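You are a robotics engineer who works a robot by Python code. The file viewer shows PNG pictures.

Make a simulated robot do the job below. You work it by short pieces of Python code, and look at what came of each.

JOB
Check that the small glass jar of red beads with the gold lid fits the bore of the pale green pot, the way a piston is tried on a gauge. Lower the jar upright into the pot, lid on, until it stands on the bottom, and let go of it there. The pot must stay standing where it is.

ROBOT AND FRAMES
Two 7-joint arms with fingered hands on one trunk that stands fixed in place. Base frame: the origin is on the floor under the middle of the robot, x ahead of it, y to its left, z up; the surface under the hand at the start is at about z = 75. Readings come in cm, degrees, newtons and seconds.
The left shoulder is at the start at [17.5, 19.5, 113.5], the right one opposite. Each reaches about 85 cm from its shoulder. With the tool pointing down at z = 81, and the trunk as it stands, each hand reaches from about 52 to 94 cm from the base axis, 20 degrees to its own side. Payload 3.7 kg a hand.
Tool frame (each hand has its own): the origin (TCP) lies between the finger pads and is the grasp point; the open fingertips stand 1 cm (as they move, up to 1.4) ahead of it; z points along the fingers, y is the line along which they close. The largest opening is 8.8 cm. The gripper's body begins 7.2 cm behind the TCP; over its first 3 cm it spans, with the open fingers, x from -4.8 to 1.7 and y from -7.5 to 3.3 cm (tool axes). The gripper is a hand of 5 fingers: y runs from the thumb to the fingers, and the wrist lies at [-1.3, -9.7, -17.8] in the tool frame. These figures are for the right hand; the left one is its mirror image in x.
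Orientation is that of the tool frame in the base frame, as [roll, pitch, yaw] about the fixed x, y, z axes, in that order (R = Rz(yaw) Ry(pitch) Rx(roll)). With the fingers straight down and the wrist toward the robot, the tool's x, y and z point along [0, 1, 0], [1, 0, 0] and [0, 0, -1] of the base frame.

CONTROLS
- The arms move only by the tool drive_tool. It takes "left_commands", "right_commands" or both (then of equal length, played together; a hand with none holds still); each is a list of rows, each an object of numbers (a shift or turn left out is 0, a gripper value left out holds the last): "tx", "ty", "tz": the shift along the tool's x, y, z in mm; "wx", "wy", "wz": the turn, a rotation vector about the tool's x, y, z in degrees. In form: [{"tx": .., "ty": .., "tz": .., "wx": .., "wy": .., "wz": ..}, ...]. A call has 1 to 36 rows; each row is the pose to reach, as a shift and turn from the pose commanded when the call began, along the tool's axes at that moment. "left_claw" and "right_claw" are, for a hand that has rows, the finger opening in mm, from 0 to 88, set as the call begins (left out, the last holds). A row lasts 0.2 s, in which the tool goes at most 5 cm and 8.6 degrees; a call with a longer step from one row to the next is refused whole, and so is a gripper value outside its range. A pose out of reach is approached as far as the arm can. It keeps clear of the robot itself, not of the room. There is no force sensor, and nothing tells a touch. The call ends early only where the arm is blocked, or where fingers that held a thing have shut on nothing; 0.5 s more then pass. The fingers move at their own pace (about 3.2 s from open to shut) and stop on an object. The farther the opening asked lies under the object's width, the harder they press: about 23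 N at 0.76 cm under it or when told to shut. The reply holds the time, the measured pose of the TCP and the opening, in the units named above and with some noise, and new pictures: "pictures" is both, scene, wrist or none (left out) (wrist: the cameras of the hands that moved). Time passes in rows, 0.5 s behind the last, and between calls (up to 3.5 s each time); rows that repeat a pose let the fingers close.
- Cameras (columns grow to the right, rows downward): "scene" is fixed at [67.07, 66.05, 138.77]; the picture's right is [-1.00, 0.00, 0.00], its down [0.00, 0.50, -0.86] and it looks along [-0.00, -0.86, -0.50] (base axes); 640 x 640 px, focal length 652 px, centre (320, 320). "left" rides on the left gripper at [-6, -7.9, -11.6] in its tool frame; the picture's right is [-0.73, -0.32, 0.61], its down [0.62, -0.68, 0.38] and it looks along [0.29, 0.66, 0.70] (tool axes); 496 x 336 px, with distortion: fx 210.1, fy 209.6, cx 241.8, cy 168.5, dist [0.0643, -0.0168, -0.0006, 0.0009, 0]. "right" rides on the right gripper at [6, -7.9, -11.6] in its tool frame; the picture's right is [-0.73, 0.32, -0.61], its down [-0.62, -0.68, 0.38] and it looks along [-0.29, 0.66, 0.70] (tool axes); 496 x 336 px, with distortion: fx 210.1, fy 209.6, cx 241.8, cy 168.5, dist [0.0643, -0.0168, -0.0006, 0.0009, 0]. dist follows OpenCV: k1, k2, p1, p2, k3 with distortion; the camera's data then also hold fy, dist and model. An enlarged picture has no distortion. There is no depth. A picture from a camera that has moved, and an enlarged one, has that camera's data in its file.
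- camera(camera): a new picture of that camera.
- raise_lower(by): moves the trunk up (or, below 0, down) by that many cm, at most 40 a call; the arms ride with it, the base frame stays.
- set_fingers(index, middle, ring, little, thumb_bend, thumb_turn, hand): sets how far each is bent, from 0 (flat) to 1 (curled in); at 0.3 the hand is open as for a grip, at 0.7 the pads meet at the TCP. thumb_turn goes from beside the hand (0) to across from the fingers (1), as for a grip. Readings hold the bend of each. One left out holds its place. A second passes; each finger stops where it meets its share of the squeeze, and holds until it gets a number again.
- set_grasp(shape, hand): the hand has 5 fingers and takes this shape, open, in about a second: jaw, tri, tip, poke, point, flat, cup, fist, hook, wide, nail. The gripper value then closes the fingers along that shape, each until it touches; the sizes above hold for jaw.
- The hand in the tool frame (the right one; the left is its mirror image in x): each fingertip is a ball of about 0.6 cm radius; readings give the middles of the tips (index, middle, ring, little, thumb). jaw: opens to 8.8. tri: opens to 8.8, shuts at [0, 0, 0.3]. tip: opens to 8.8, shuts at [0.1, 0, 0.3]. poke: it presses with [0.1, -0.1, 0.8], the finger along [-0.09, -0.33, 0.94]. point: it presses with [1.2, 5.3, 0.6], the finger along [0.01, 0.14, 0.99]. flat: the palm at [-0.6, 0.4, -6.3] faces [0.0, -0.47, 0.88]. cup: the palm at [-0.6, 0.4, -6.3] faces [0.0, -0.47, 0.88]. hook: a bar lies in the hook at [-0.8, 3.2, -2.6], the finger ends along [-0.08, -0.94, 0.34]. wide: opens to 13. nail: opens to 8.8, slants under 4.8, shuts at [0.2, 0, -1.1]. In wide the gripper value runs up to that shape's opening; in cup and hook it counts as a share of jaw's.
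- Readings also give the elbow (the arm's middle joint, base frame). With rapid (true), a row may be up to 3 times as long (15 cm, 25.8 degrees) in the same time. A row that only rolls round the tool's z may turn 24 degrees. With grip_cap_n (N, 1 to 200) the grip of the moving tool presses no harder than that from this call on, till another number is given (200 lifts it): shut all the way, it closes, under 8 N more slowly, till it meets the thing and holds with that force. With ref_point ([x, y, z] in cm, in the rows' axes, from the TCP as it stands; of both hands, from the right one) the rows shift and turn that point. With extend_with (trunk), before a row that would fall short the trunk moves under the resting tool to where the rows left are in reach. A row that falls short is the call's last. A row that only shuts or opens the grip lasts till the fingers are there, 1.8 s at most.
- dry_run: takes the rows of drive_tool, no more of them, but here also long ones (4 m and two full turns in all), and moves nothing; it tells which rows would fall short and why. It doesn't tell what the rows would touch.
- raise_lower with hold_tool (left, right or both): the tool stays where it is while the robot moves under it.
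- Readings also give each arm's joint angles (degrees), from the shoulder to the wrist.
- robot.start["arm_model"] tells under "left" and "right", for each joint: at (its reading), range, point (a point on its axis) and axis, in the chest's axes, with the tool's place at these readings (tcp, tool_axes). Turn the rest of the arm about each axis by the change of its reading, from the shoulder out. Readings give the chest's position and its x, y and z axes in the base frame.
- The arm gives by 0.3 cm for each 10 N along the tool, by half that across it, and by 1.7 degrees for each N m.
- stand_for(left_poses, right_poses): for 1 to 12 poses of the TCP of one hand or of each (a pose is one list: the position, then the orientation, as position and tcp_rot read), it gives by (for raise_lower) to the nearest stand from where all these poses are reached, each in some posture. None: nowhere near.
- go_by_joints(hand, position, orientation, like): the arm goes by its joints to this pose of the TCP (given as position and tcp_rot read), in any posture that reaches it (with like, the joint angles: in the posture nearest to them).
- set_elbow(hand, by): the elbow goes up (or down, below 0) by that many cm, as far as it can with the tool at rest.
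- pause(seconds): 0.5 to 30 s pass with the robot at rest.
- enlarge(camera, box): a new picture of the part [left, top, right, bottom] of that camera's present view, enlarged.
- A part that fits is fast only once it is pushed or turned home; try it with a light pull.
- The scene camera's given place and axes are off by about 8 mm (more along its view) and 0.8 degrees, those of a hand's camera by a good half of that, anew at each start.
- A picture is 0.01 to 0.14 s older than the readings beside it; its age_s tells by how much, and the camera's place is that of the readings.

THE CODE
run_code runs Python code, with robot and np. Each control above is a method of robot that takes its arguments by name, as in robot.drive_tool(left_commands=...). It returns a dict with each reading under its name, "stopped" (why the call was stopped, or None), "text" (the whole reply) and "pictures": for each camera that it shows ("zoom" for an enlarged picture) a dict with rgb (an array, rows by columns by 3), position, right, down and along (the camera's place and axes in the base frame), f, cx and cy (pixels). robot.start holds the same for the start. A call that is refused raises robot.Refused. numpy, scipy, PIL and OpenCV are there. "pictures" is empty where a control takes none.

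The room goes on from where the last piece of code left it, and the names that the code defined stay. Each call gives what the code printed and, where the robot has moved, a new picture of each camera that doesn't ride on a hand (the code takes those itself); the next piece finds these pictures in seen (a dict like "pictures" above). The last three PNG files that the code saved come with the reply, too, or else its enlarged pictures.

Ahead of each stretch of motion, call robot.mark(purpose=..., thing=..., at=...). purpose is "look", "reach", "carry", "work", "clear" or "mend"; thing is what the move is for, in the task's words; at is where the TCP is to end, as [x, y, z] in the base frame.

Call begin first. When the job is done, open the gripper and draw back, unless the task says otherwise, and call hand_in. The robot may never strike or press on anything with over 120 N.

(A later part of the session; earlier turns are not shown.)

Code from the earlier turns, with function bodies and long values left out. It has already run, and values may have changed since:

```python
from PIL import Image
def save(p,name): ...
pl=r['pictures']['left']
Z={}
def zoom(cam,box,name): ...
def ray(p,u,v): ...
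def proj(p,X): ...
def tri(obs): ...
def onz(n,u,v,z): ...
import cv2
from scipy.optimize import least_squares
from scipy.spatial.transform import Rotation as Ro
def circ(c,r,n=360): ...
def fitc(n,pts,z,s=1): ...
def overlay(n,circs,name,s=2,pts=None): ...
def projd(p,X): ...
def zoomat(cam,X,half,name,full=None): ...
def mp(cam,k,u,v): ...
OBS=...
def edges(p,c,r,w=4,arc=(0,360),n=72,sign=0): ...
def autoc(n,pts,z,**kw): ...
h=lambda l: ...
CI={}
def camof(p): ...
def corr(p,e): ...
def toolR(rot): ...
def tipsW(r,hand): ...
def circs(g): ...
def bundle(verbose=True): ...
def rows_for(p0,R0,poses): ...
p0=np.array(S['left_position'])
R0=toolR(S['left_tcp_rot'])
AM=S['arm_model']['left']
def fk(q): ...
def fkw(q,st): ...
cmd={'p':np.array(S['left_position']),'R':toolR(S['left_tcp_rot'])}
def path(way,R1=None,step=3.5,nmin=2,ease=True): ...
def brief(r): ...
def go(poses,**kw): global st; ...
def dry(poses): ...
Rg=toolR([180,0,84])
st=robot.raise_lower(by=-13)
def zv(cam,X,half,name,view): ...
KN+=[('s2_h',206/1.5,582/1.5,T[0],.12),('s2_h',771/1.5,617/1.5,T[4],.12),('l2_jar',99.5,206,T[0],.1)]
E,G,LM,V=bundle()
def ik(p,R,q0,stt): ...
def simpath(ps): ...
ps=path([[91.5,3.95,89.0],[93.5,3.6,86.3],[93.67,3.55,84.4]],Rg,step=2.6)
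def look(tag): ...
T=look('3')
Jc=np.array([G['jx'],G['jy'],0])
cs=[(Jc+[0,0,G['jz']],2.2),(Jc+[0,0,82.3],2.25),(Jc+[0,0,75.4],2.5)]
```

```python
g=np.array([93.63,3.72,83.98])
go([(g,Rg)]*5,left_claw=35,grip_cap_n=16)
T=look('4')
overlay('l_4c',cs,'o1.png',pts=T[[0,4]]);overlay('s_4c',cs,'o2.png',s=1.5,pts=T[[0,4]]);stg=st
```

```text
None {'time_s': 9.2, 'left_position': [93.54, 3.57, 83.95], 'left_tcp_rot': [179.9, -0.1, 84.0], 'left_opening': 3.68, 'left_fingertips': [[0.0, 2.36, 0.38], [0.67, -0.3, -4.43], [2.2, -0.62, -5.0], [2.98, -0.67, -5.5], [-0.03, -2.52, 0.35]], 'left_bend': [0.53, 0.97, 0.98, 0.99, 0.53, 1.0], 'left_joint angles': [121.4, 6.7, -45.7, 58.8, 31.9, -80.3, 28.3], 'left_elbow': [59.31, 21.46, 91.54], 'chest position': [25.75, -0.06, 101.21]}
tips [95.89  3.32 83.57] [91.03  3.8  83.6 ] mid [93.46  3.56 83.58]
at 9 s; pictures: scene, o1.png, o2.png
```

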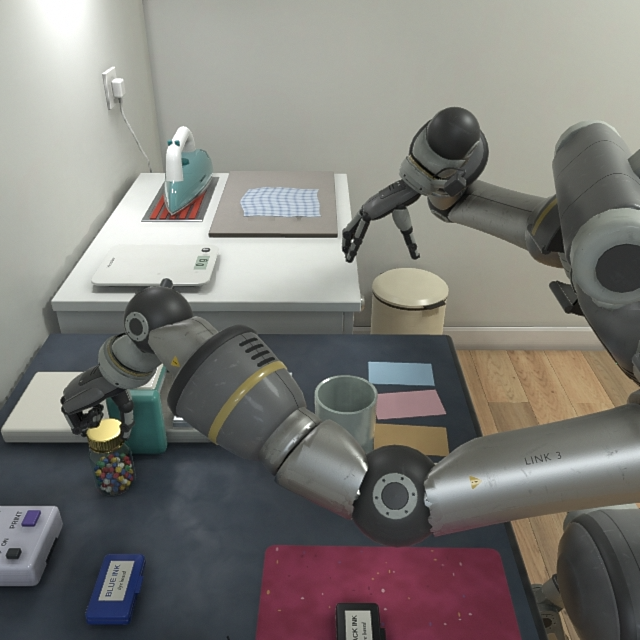

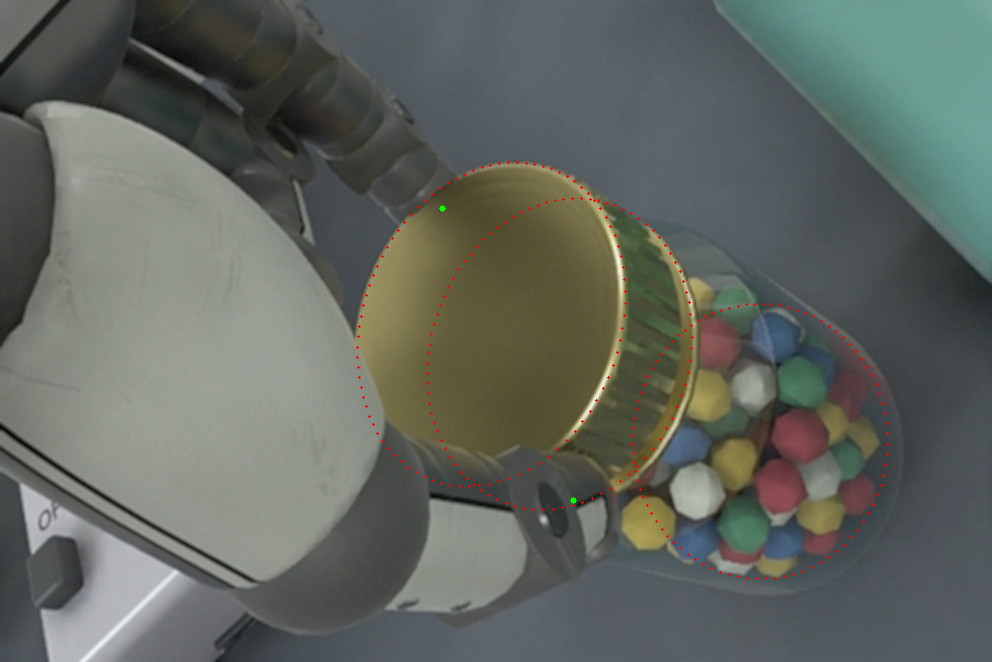

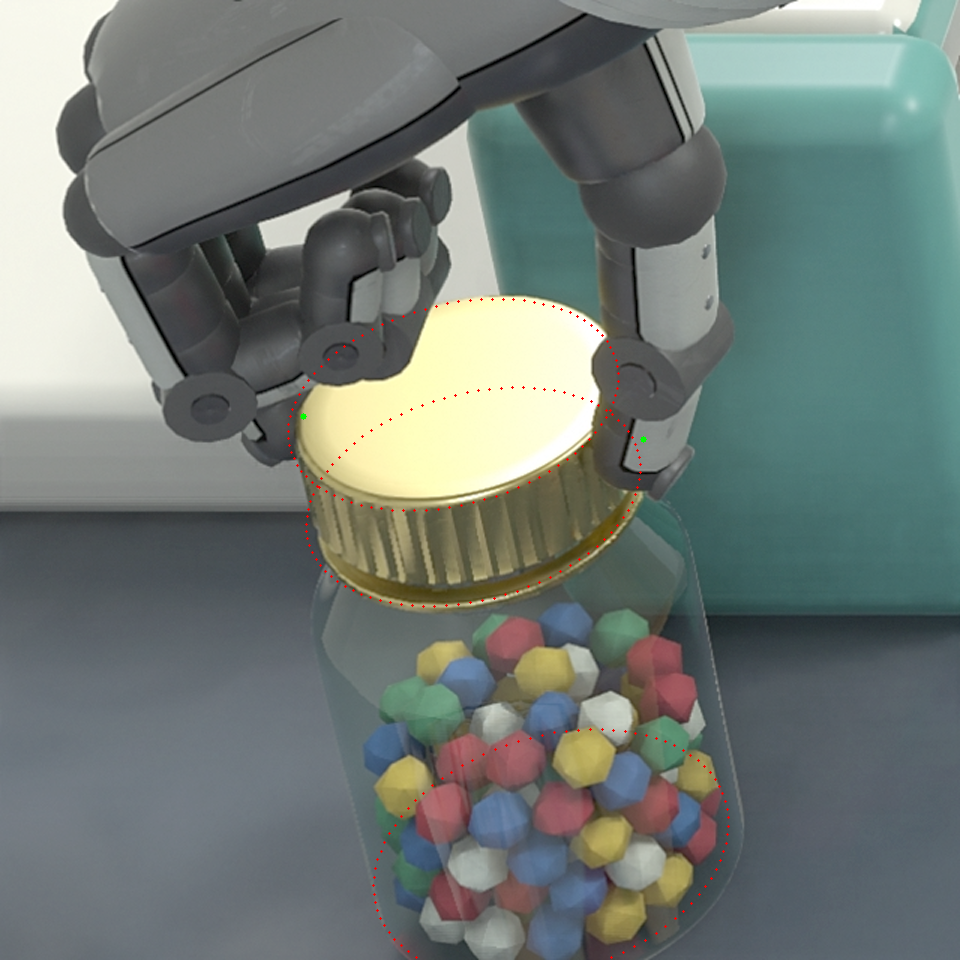

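```python
print(st['text'])
go([(g,Rg)],left_claw=0,grip_cap_n=16)
T=look('5')
overlay('l_5c',cs,'o1.png',pts=T[[0,4]]);overlay('s_5c',cs,'o2.png',s=1.5,pts=T[[0,4]]);stg=st
```

```text
time_s: 9.2
left_position: [93.54, 3.57, 83.95]
left_tcp_rot: [179.9, -0.1, 84.0]
left_opening: 3.68
left_shape: tip
left_bend: [0.53, 0.97, 0.98, 0.99, 0.53, 1.0]
left_fingertips: [[0.0, 2.36, 0.38], [0.67, -0.3, -4.43], [2.2, -0.62, -5.0], [2.98, -0.67, -5.5], [-0.03, -2.52, 0.35]]
left_joint angles: [121.4, 6.7, -45.7, 58.8, 31.9, -80.3, 28.3]
left_elbow: [59.31, 21.46, 91.54]
right_position: [57.12, -23.82, 95.18]
right_tcp_rot: [-177.9, -0.1, 89.9]
right_opening: 8.77
right_shape: jaw
right_bend: [0.3, 0.3, 0.3, 0.3, 0.3, 0.97]
right_fingertips: [[0.5, 4.87, 0.2], [-0.87, 4.95, 0.31], [-2.25, 5.01, 0.02], [-3.61, 4.78, -1.6], [-0.02, -4.97, 0.12]]
right_joint angles: [111.2, 64.7, -21.6, 143.9, -97.7, 112.5, -117.0]
right_elbow: [41.75, -49.01, 94.76]
left joints allow a turn about the tool's z of: [60.0, -60.0]
trunk travel left (down, up): [-2.8, 38.7]
chest position: [25.75, -0.06, 101.21]
chest axes: [[0.6537, 0.0, -0.7568], [0.0, 1.0, 0.0], [0.7568, 0.0, 0.6537]]
None {'time_s': 9.9, 'left_position': [93.54, 3.58, 83.94], 'left_tcp_rot': [179.9, -0.1, 84.1], 'left_opening': 3.5, 'left_fingertips': [[0.0, 2.36, 0.38], [0.7, -0.27, -4.9], [2.09, -0.63, -5.31], [3.13, -0.62, -5.81], [-0.03, -2.52, 0.35]], 'left_bend': [0.53, 1.0, 1.0, 1.0, 0.55, 1.0], 'left_joint angles': [121.4, 6.7, -45.7, 58.8, 31.9, -80.3, 28.3], 'left_elbow': [59.31, 21.46, 91.54], 'chest position': [25.75, -0.06, 101.21]}
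tips [95.89  3.34 83.56] [91.03  3.81 83.59] mid [93.46  3.57 83.57]
at 10 s; pictures: scene, o1.png, o2.png
```

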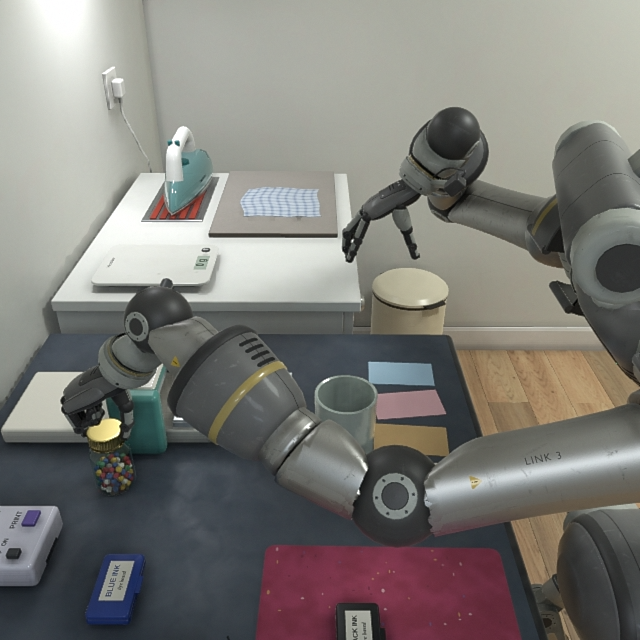

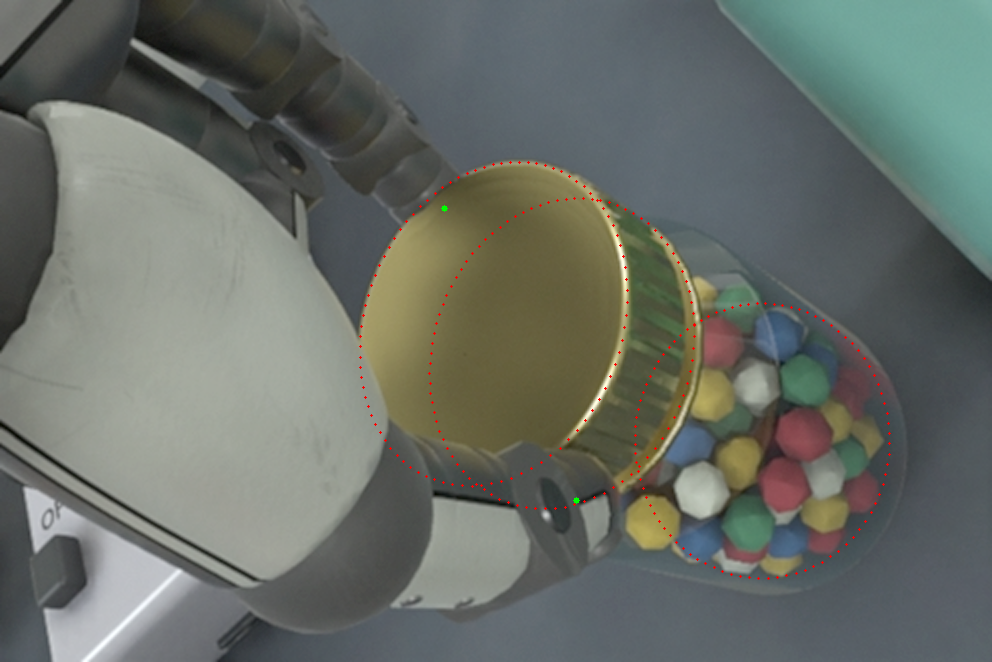

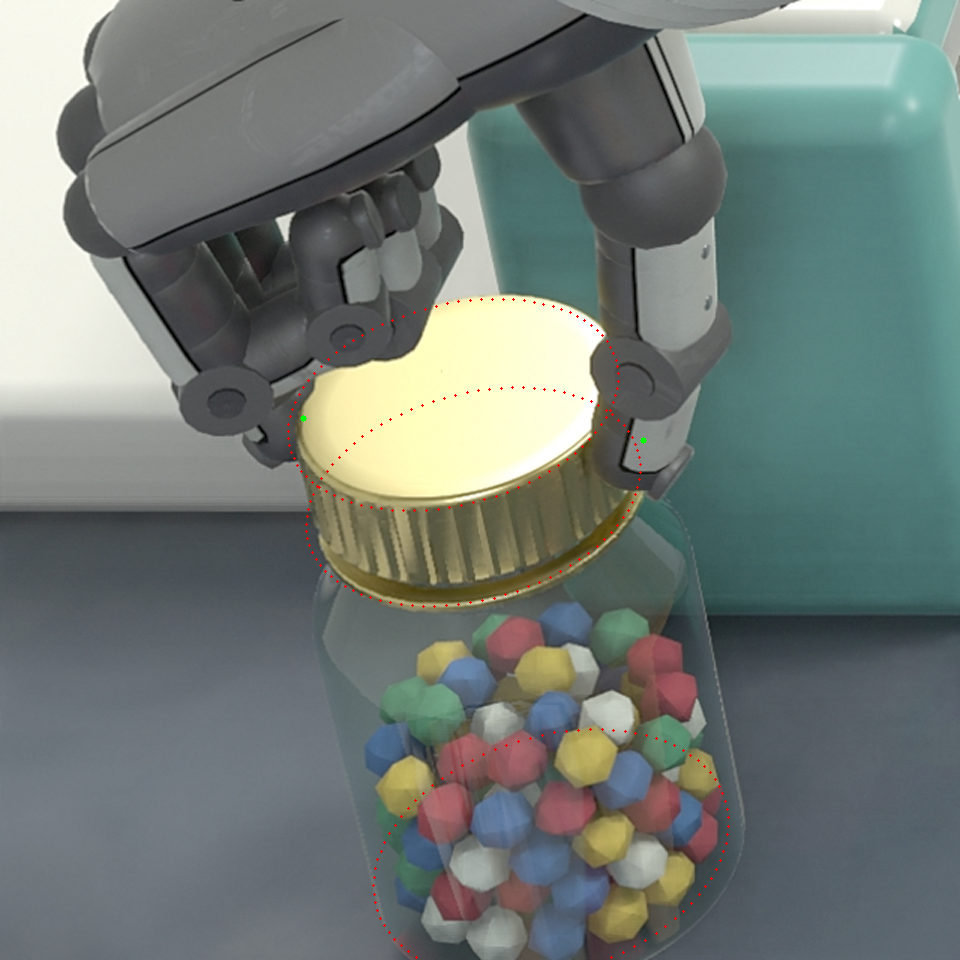

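```python
robot.mark(purpose='carry',thing='small glass jar with the gold lid',at=[63.1,-2.75,84.65])
ps=path([g+[0,0,2.5],[88,3.9,91],[76,2,96],[63.15,-2.75,96]],Rg,step=3);dry(ps);simpath(ps)
go([(g+[0,0,d],Rg) for d in (.4,1.1,2.0)])
T=look('6');cs6=[(np.array(c)+np.array(st['left_position'])-stg['left_position'],r) for c,r in cs]
overlay('l_6c',cs6,'o1.png',pts=T[[0,4]]);zv('scene',Jc+[0,0,81],53,'s_6','s');overlay('s_6c',cs6,'o2.png',s=1.5,pts=T[[0,4]])
```

```text
every row is in reach
left fingertips at the last pose, as now bent (base frame): [[65.5, -3.0, 95.7], [63.0, -2.1, 100.9], [62.8, -0.6, 101.3], [62.9, 0.4, 101.8], [60.6, -2.5, 95.7]]
[93.7  3.7 85.3] [123.   7. -45.  58.  33. -81.  28.] [59.6 21.2 92.3]
[93.5  3.7 86.9] [124.   7. -45.  59.  33. -83.  28.] [59.8 21.2 93.1]
[92.5  3.8 88.4] [124.   8. -44.  62.  34. -86.  29.] [59.8 21.8 93.2]
[90.5  3.9 89.8] [124.   9. -44.  69.  34. -91.  31.] [59.6 22.8 92.9]
[87.9  3.9 91. ] [123.  11. -43.  77.  35. -96.  34.] [59.3 23.9 92.3]
[85.2  3.8 92.3] [ 122.   13.  -43.   84.   36. -101.   37.] [59.1 24.7 92. ]
[82.6  3.5 93.6] [ 122.   13.  -42.   90.   36. -106.   39.] [59.  25.1 91.9]
[80.   3.  94.7] [ 122.   13.  -41.   96.   37. -110.   42.] [59.  25.2 91.9]
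[77.5  2.4 95.6] [ 121.   13.  -41.  100.   38. -115.   45.] [59.1 24.9 91.9]
[74.9  1.7 96.2] [ 125.   16.  -46.  105.   45. -115.   53.] [59.2 26.3 93.7]
[72.5  0.8 96.5] [ 128.   18.  -50.  109.   50. -115.   60.] [59.3 27.3 95.5]
[70.1 -0.  96.5] [ 131.   19.  -54.  113.   55. -115.   67.] [59.3 27.8 97. ]
[67.9 -0.9 96.4] [ 134.   19.  -57.  116.   58. -115.   73.] [59.4 27.9 98.4]
[66.  -1.6 96.3] [ 136.   19.  -60.  119.   61. -115.   78.] [59.4 27.7 99.5]
[64.4 -2.3 96.1] [ 138.   18.  -61.  121.   64. -115.   82.] [ 59.5  27.4 100.5]
[63.1 -2.8 96. ] [ 139.   18.  -63.  123.   65. -115.   85.] [ 59.6  27.1 101.2]
None {'time_s': 10.9, 'left_position': [93.58, 3.58, 85.84], 'left_tcp_rot': [179.9, 0.0, 84.1], 'left_opening': 3.42, 'left_fingertips': [[0.0, 2.36, 0.38], [0.7, -0.27, -4.9], [2.02, -0.38, -5.46], [3.14, -0.43, -5.89], [-0.03, -2.52, 0.35]], 'left_bend': [0.53, 1.0, 1.0, 1.0, 0.55, 1.0], 'left_joint angles': [123.2, 6.4, -45.0, 58.6, 32.4, -82.2, 27.8], 'left_elbow': [59.38, 21.34, 92.53], 'chest position': [25.76, -0.06, 101.21]}
tips [95.93  3.34 85.46] [91.07  3.81 85.49] mid [93.5   3.57 85.47]
at 11 s; pictures: scene, o1.png, o2.png
```

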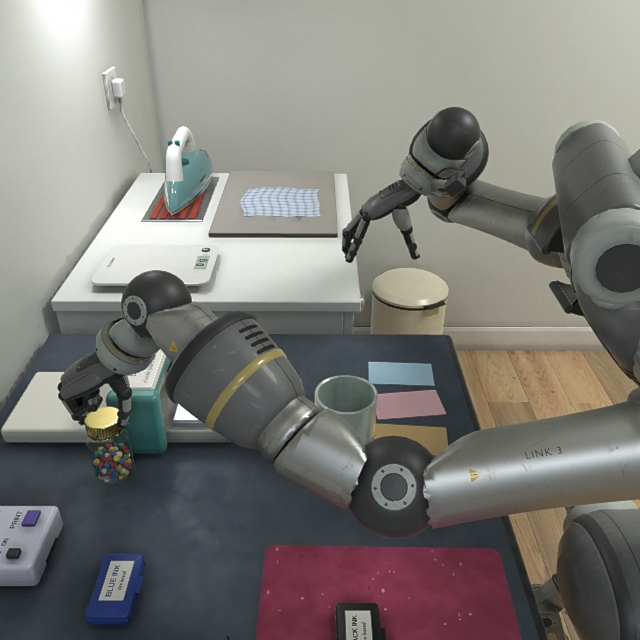

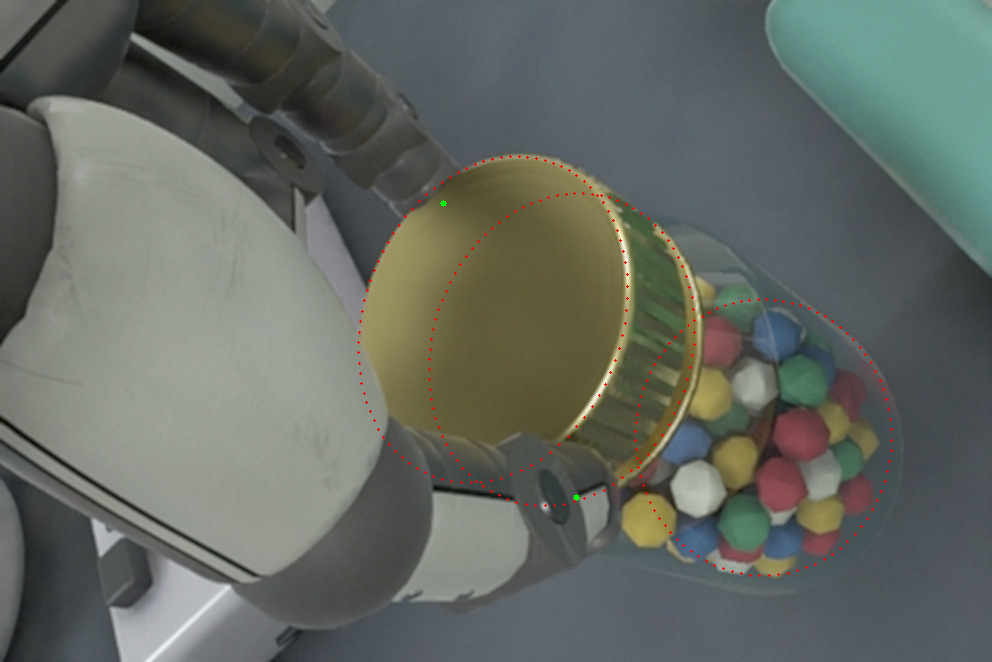

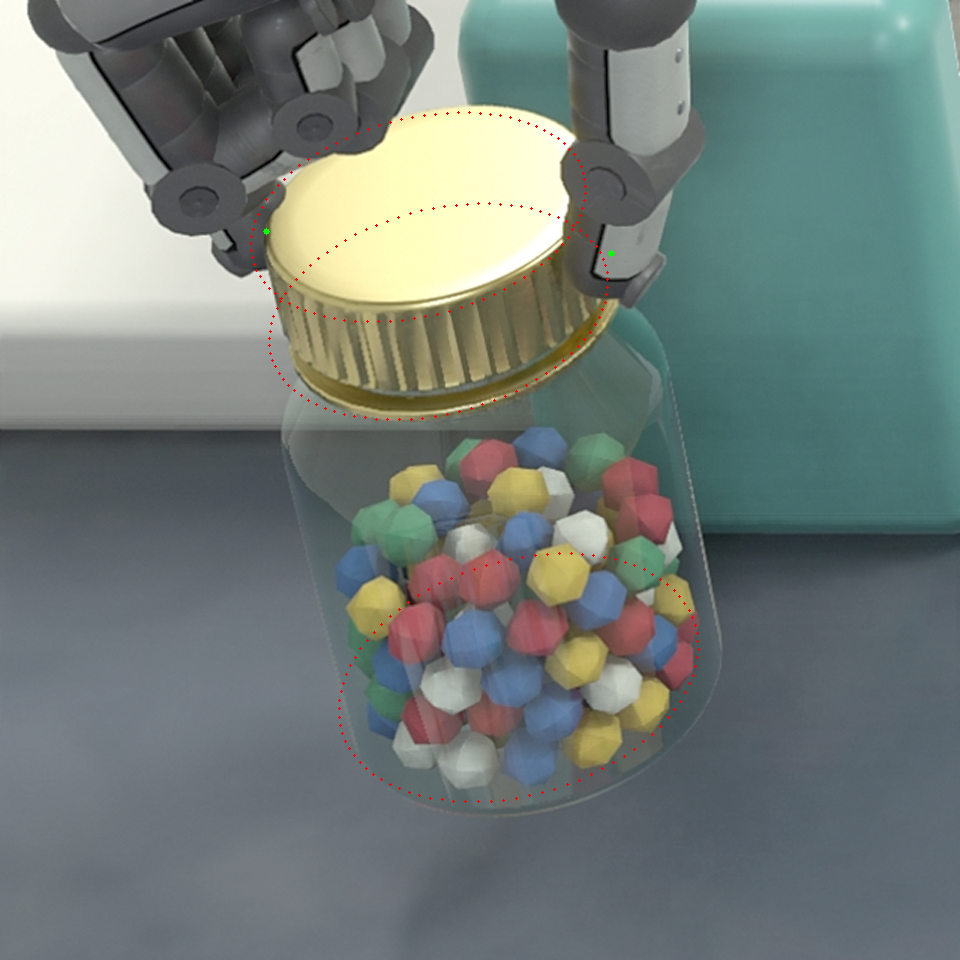

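```python
ps=path([[83,3.6,86.8]],Rg,step=2.6);go(ps)
st=robot.raise_lower(by=10);brief(st);cmd['p']=cmd['p']+[0,0,10]
dry([(cmd['p'],cmd['R'])]);print(cmd['p']+cmd['R']@st['left_fingertips'][0])
if st['stopped'] is None and st['left_opening']>3.0 and st['left_position'][2]>96:
    ps=path([[63.15,-2.75,96.0]],Rg,step=3);dry(ps);go(ps)
    T=look('7')
    Pc=np.array([G['px'],G['py'],0]);pc=[(Pc+[0,0,G['pz']],G['ri']),(Pc+[0,0,G['fz']],G['rf'])]
    def jarc(): return [(np.array(c)+np.array(st['left_position'])-stg['left_position']+[-.12,0,0],r) for c,r in cs]
    zv('left',Pc+[0,0,88],75,'l_7p','left7');overlay('l_7pc',pc+jarc(),'o1.png',pts=T[[0,4]])
    zv('scene',Pc+[0,0,89],65,'s_7p','s');overlay('s_7pc',pc+jarc(),'o2.png',s=1.5,pts=T[[0,4]])
    save(robot.camera(camera='right')['pictures']['right'],'o3.png')
```

```text
None {'time_s': 12.5, 'left_position': [82.95, 3.6, 86.85], 'left_tcp_rot': [179.9, 0.0, 84.1], 'left_opening': 3.39, 'left_fingertips': [[0.0, 2.36, 0.38], [0.7, -0.27, -4.9], [2.02, -0.38, -5.46], [3.14, -0.43, -5.89], [-0.03, -2.52, 0.35]], 'left_bend': [0.53, 1.0, 1.0, 1.0, 0.55, 1.0], 'left_joint angles': [114.3, 15.4, -44.7, 92.6, 33.1, -99.5, 40.6], 'left_elbow': [57.18, 26.09, 87.71], 'chest position': [25.77, -0.06, 101.18]}
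None {'time_s': 14.3, 'left_position': [83.14, 3.49, 96.41], 'left_tcp_rot': [-179.5, 0.1, 84.0], 'left_opening': 3.39, 'left_fingertips': [[0.0, 2.36, 0.38], [0.7, -0.27, -4.9], [2.02, -0.38, -5.46], [3.14, -0.43, -5.89], [0.06, -2.56, 0.26]], 'left_bend': [0.53, 1.0, 1.0, 1.0, 0.55, 1.0], 'left_joint angles': [95.7, 3.7, -32.1, 72.2, 20.6, -92.9, 24.5], 'left_elbow': [51.24, 20.28, 98.35], 'chest position': [18.66, -0.05, 111.26]}
every row is in reach
left fingertips at the last pose, as now bent (base frame): [[85.4, 3.3, 96.5], [82.9, 4.3, 101.7], [82.8, 5.7, 102.3], [82.9, 6.7, 102.7], [80.4, 3.8, 96.5]]
[85.34707167  3.35331283 96.42      ]
every row is in reach
left fingertips at the last pose, as now bent (base frame): [[65.5, -3.0, 95.7], [63.0, -2.1, 100.9], [63.0, -0.7, 101.5], [63.1, 0.3, 101.9], [60.6, -2.5, 95.7]]
None {'time_s': 16.9, 'left_position': [63.21, -2.94, 95.94], 'left_tcp_rot': [-179.9, 0.1, 84.0], 'left_opening': 3.39, 'left_fingertips': [[0.0, 2.36, 0.38], [0.7, -0.27, -4.9], [2.11, -0.25, -5.55], [3.02, -0.36, -5.97], [-0.07, -2.6, 0.31]], 'left_bend': [0.53, 1.0, 1.0, 1.0, 0.55, 1.0], 'left_joint angles': [98.2, 16.4, -59.8, 115.6, 38.9, -109.9, 67.1], 'left_elbow': [50.67, 26.58, 99.04], 'chest position': [18.45, 0.08, 111.28]}
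tips [65.56 -3.19 95.56] [60.62 -2.74 95.63] mid [63.09 -2.96 95.6 ]
at 17 s; pictures: scene, o1.png, o2.png, o3.png
```

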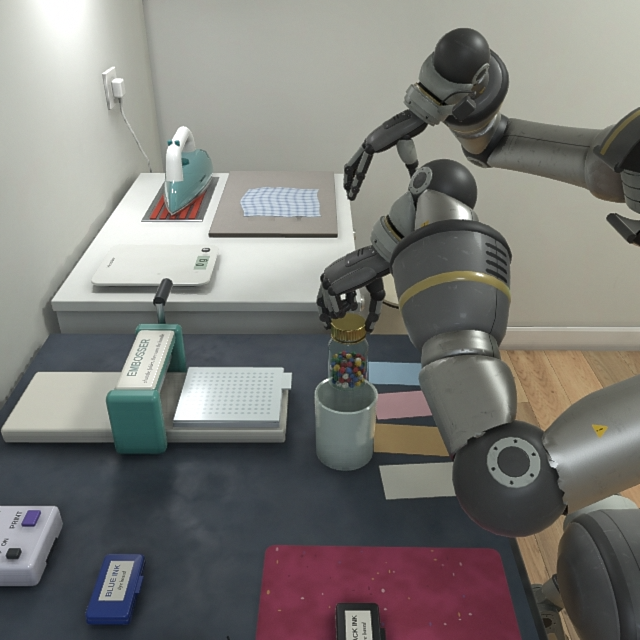

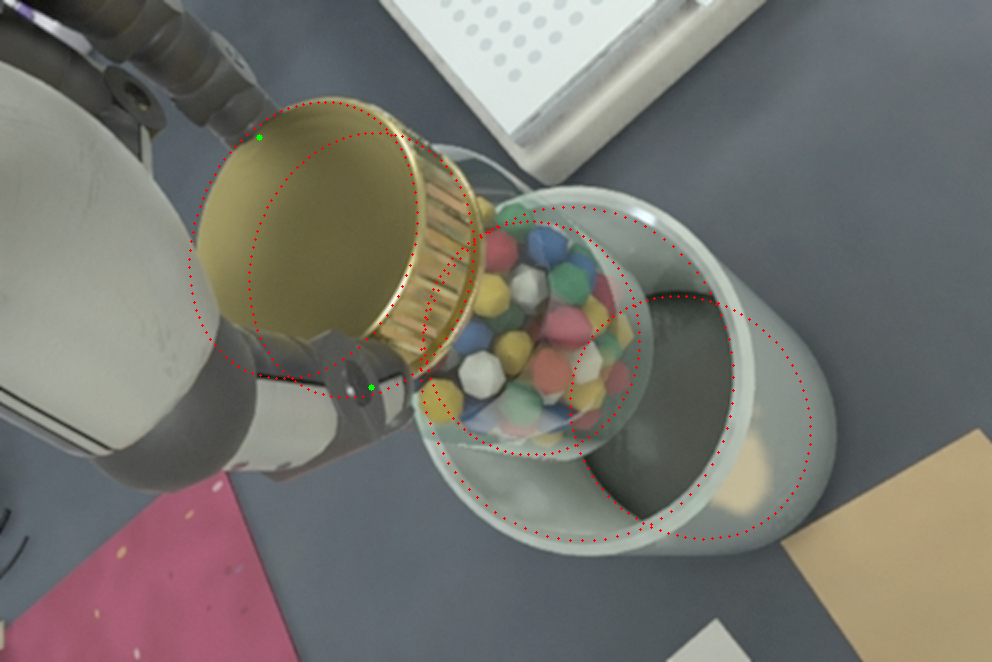

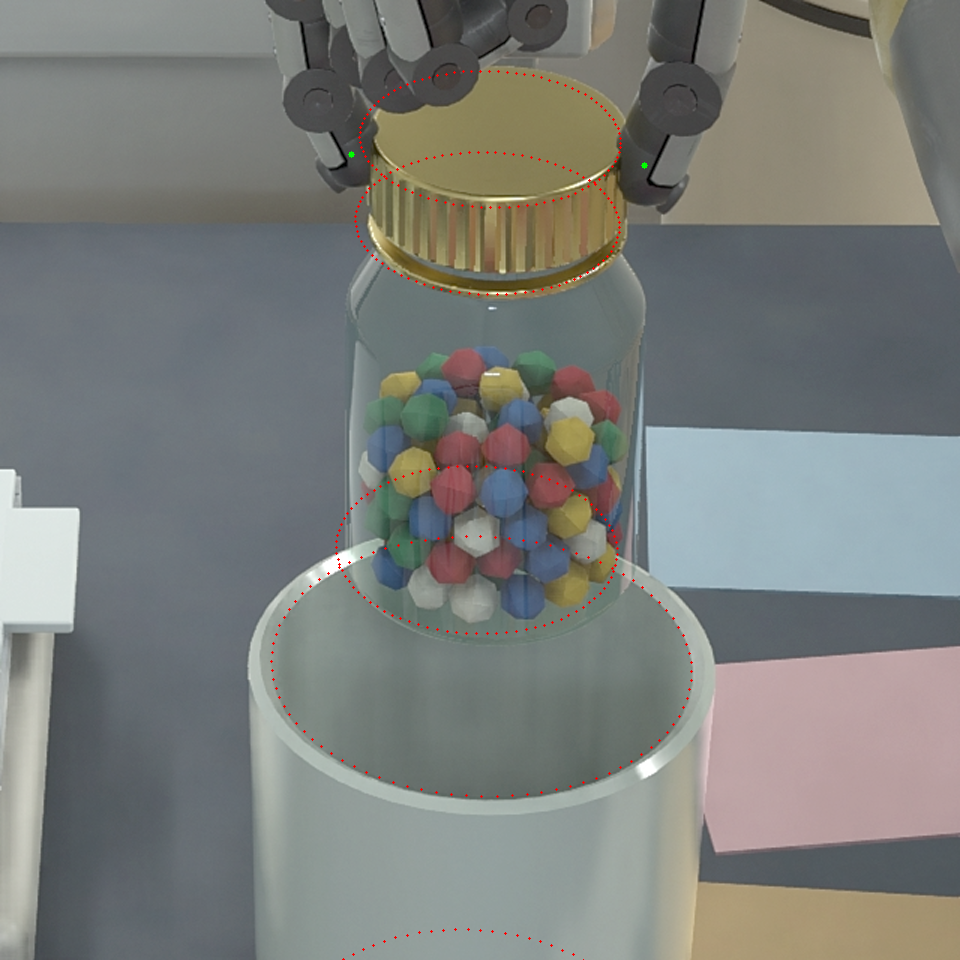

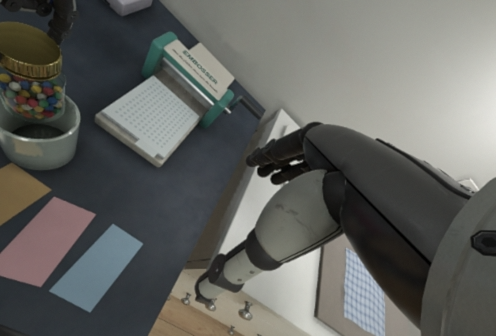

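```python
zv('left',Pc+[0,0,79],40,'l_7f','left7');zv('right',Pc+[0,0,80],40,'r_7f','right7')
for n in ['l_7f','r_7f']:
    p=Z[n+'c'];im=cv2.resize(p['rgb'],None,fx=2,fy=2,interpolation=cv2.INTER_CUBIC);im=(255*(im/255.)**0.7).astype(np.uint8)
    for key,(c,r),sg in (('floor',pc[1],1),('rim_in',pc[0],1),('base',(Pc+[0,0,75.05],4.08),-1)):
        Ed=edges(p,c,r,w=5,n=120,sign=sg)
        P=np.array([onz(n+'c',u,v,c[2]) for u,v in Ed])
        if key=='floor':
            Q=np.array([onz(n+'c',u,v,G['pz']) for u,v in Ed]);ok=np.linalg.norm(Q[:,:2]-Pc[:2],axis=1)<3.6;Ed=Ed[ok];P=P[ok]
        if key=='base':
            dd=p['position'][:2]-Pc[:2];dd/=np.linalg.norm(dd);ok=(P[:,:2]-Pc[:2])@dd>2.2;Ed=Ed[ok];P=P[ok]
        if len(P)<6: continue
        f=least_squares(lambda a:np.linalg.norm(P[:,:2]-a[:2],axis=1)-a[2],[c[0],c[1],r],loss='cauchy',f_scale=.015);ok=np.abs(f.fun)<.025
        print(n,key,f.x.round(2),ok.sum(),len(ok))
        Z[n][key]=Ed[ok]
        for u,v in Ed[ok]: cv2.circle(im,(int(u*2+.5),int(v*2+.5)),2,(255,0,0),-1)
    Image.fromarray(im).save(n+'.png')
```

```text
l_7f floor [63.15 -2.71  3.39] 20 23
l_7f rim_in [63.19 -2.74  3.9 ] 37 74
l_7f base [63.14 -2.9   3.96] 22 22
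r_7f floor [63.02 -2.7   3.62] 25 25
r_7f rim_in [63.1  -2.64  3.81] 51 69
r_7f base [63.03 -2.7   4.  ] 35 35
at 17 s; pictures: l_7f.png, r_7f.png
```

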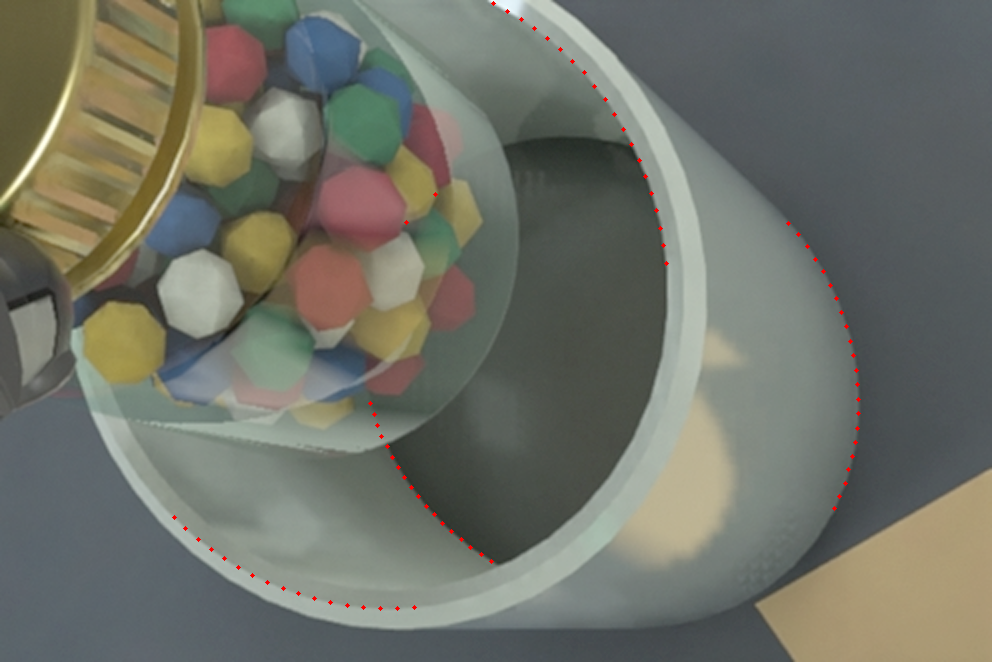

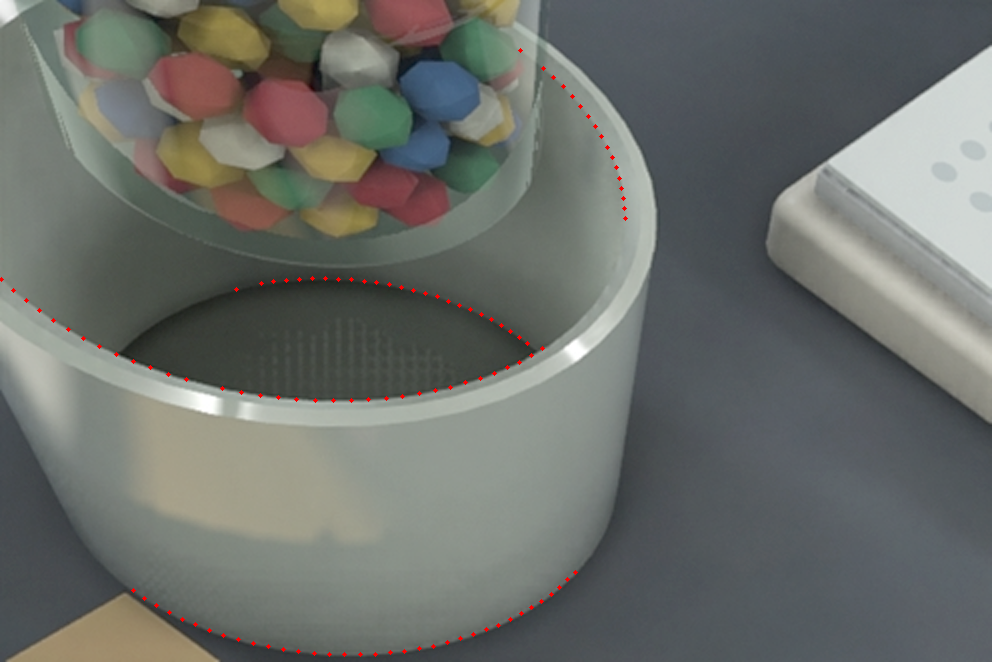

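```python
fl=Z['l_7f']['floor'];fl=fl[fl[:,1]>190]
CI['floor']+=[('l_7f',fl),('l_7f',np.array(h([(510,145),(540,139),(570,137),(600,139),(625,144)]))),('r_7f',np.r_[Z['r_7f']['floor'],h([(123,349),(170,313)])])]
CI['rim_in']+=[('l_7f',np.array(h([(493,3),(585,73),(645,175),(667,263),(660,370),(625,462),(570,528),(500,566)]))),('r_7f',Z['r_7f']['rim_in'])]
CI['rim_out']+=[('l_7f',np.array(h([(560,3),(640,80),(690,180),(706,290),(400,629),(300,619),(200,565),(120,467)])))]
OBS['o1'].append(('l_7f',377.5,302))
E2,G2,LM2,V2=bundle(False);print({k:round(float(v),2) for k,v in G2.items()},V2['left7'].round(2))
tgt=np.array([63.2,-2.58,86.3])
go(path([tgt],Rg,step=1.8))
T=look('8')
zv('left',Pc+[0,0,85],80,'l_8p','left8');overlay('l_8pc',pc[:1]+jarc(),'o1.png',pts=T[[0,4]])
zv('scene',Pc+[0,0,85],53,'s_8p','s');overlay('s_8pc',pc[:1],'o2.png',s=1.5,pts=T[[0,4]])
zv('right',Pc+[0,0,85],50,'r_8p','right8');overlay('r_8pc',pc[:1],'o3.png',pts=T[[0,4]]);st8=st
```

```text
{'px': 63.09, 'py': -2.81, 'pz': 85.03, 'ri': 3.79, 'ro': 4.21, 'rb': 4.08, 'fz': 75.54, 'rf': 3.57, 'jx': 93.67, 'jy': 3.48, 'jz': 83.98, 'jr': 2.2, 'tz': 74.96} [-0.    0.04  0.01 -0.07  0.01  0.02]
None {'time_s': 19.1, 'left_position': [63.08, -2.65, 86.44], 'left_tcp_rot': [-179.9, 0.0, 84.0], 'left_opening': 3.39, 'left_fingertips': [[0.0, 2.36, 0.38], [0.7, -0.27, -4.9], [2.11, -0.25, -5.55], [3.02, -0.36, -5.97], [-0.07, -2.6, 0.31]], 'left_bend': [0.53, 1.0, 1.0, 1.0, 0.55, 1.0], 'left_joint angles': [91.1, 21.0, -69.3, 115.4, 30.9, -99.0, 70.3], 'left_elbow': [48.5, 28.77, 95.25], 'chest position': [18.42, 0.08, 111.31]}
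tips [65.43 -2.9  86.06] [60.49 -2.45 86.13] mid [62.96 -2.67 86.1 ]
at 19 s; pictures: scene, o1.png, o2.png, o3.png
```

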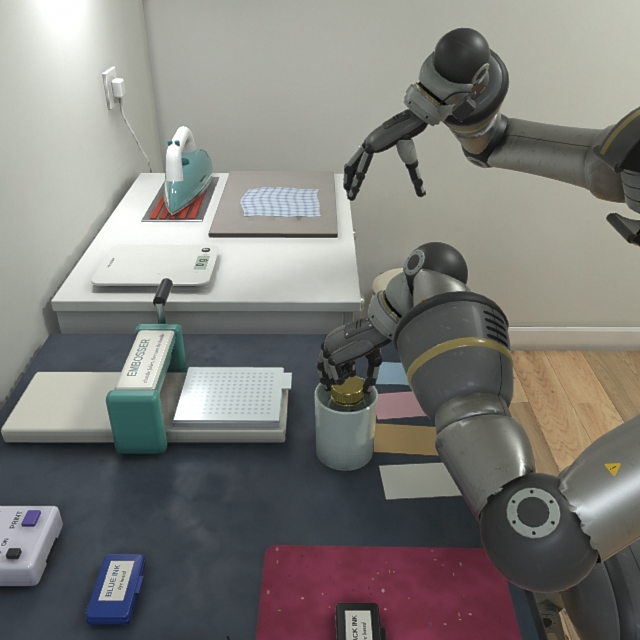

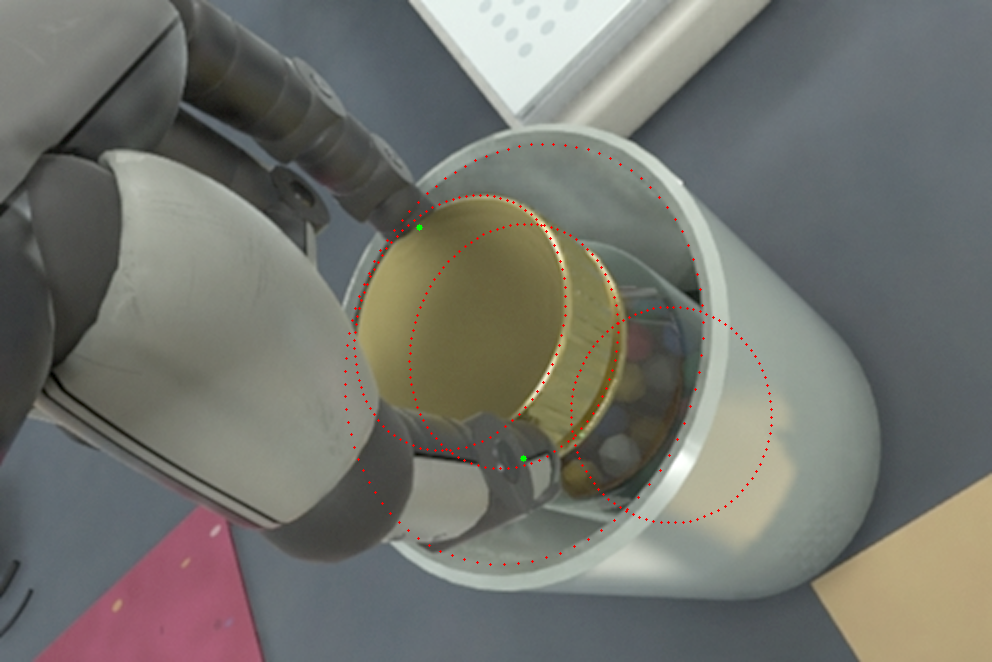

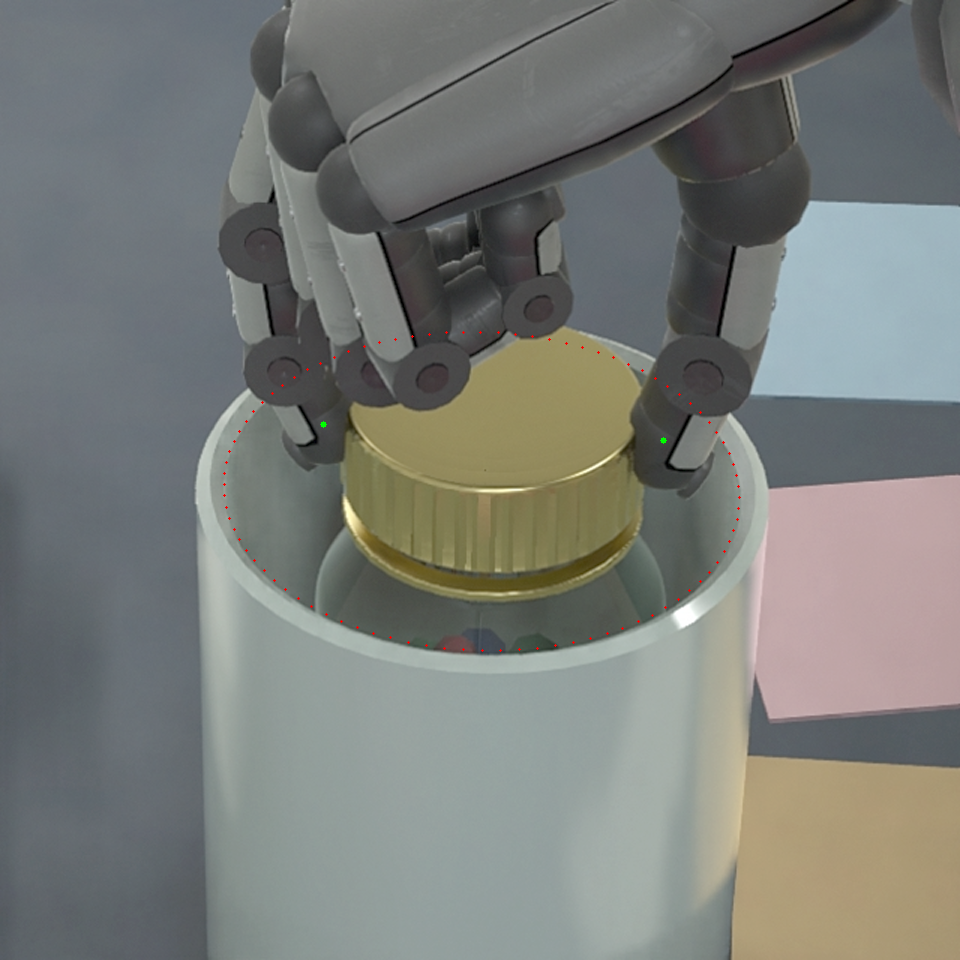

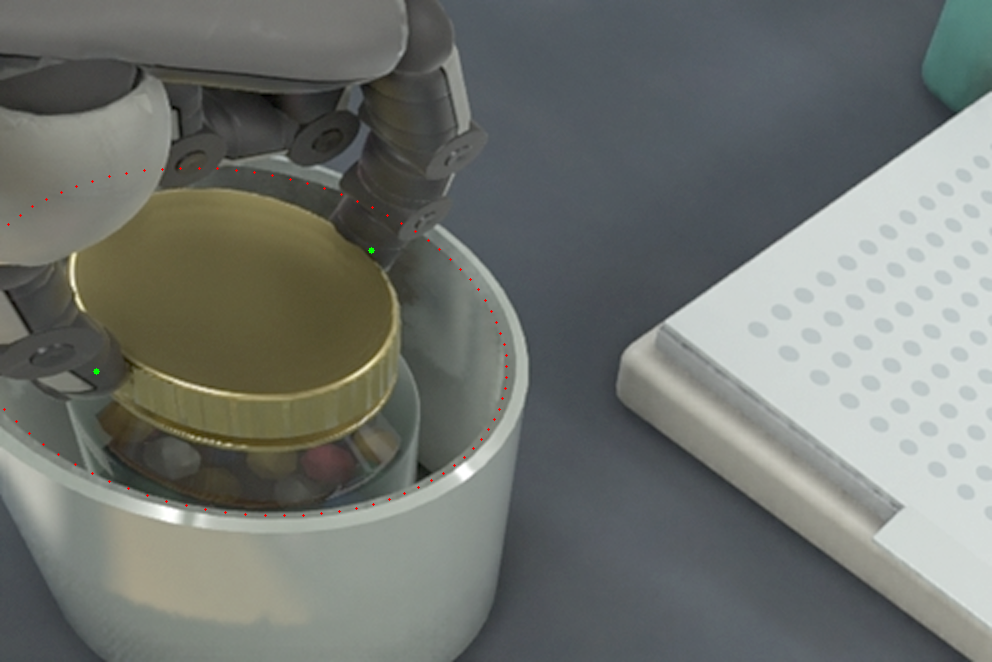

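```python
robot.mark(purpose='carry',thing='small glass jar with the gold lid',at=[63.3,-2.72,84.4])
go([(np.array([63.36,-2.66,z]),Rg) for z in (85.8,85.2,84.75,84.45,84.28)])
T=look('9')
zv('left',Pc+[0,0,85],80,'l_9p','left9');overlay('l_9pc',pc[:1]+jarc(),'o1.png',pts=T[[0,4]])
zv('scene',Pc+[0,0,85],53,'s_9p','s');overlay('s_9pc',pc[:1],'o2.png',s=1.5,pts=T[[0,4]])
zv('right',Pc+[0,0,85],50,'r_9p','right9');overlay('r_9pc',pc[:1],'o3.png',pts=T[[0,4]]);st9=st
```

```text
None {'time_s': 20.5, 'left_position': [63.42, -2.8, 84.53], 'left_tcp_rot': [179.8, 0.1, 84.0], 'left_opening': 3.39, 'left_fingertips': [[0.0, 2.36, 0.38], [0.7, -0.27, -4.9], [2.11, -0.25, -5.55], [3.02, -0.36, -5.97], [-0.07, -2.6, 0.31]], 'left_bend': [0.53, 1.0, 1.0, 1.0, 0.55, 1.0], 'left_joint angles': [90.1, 21.3, -71.3, 113.8, 29.2, -96.1, 70.9], 'left_elbow': [48.24, 28.91, 94.96], 'chest position': [18.39, -0.01, 111.34]}
tips [65.77 -3.05 84.16] [60.83 -2.6  84.21] mid [63.3  -2.82 84.18]
at 21 s; pictures: scene, o1.png, o2.png, o3.png
```

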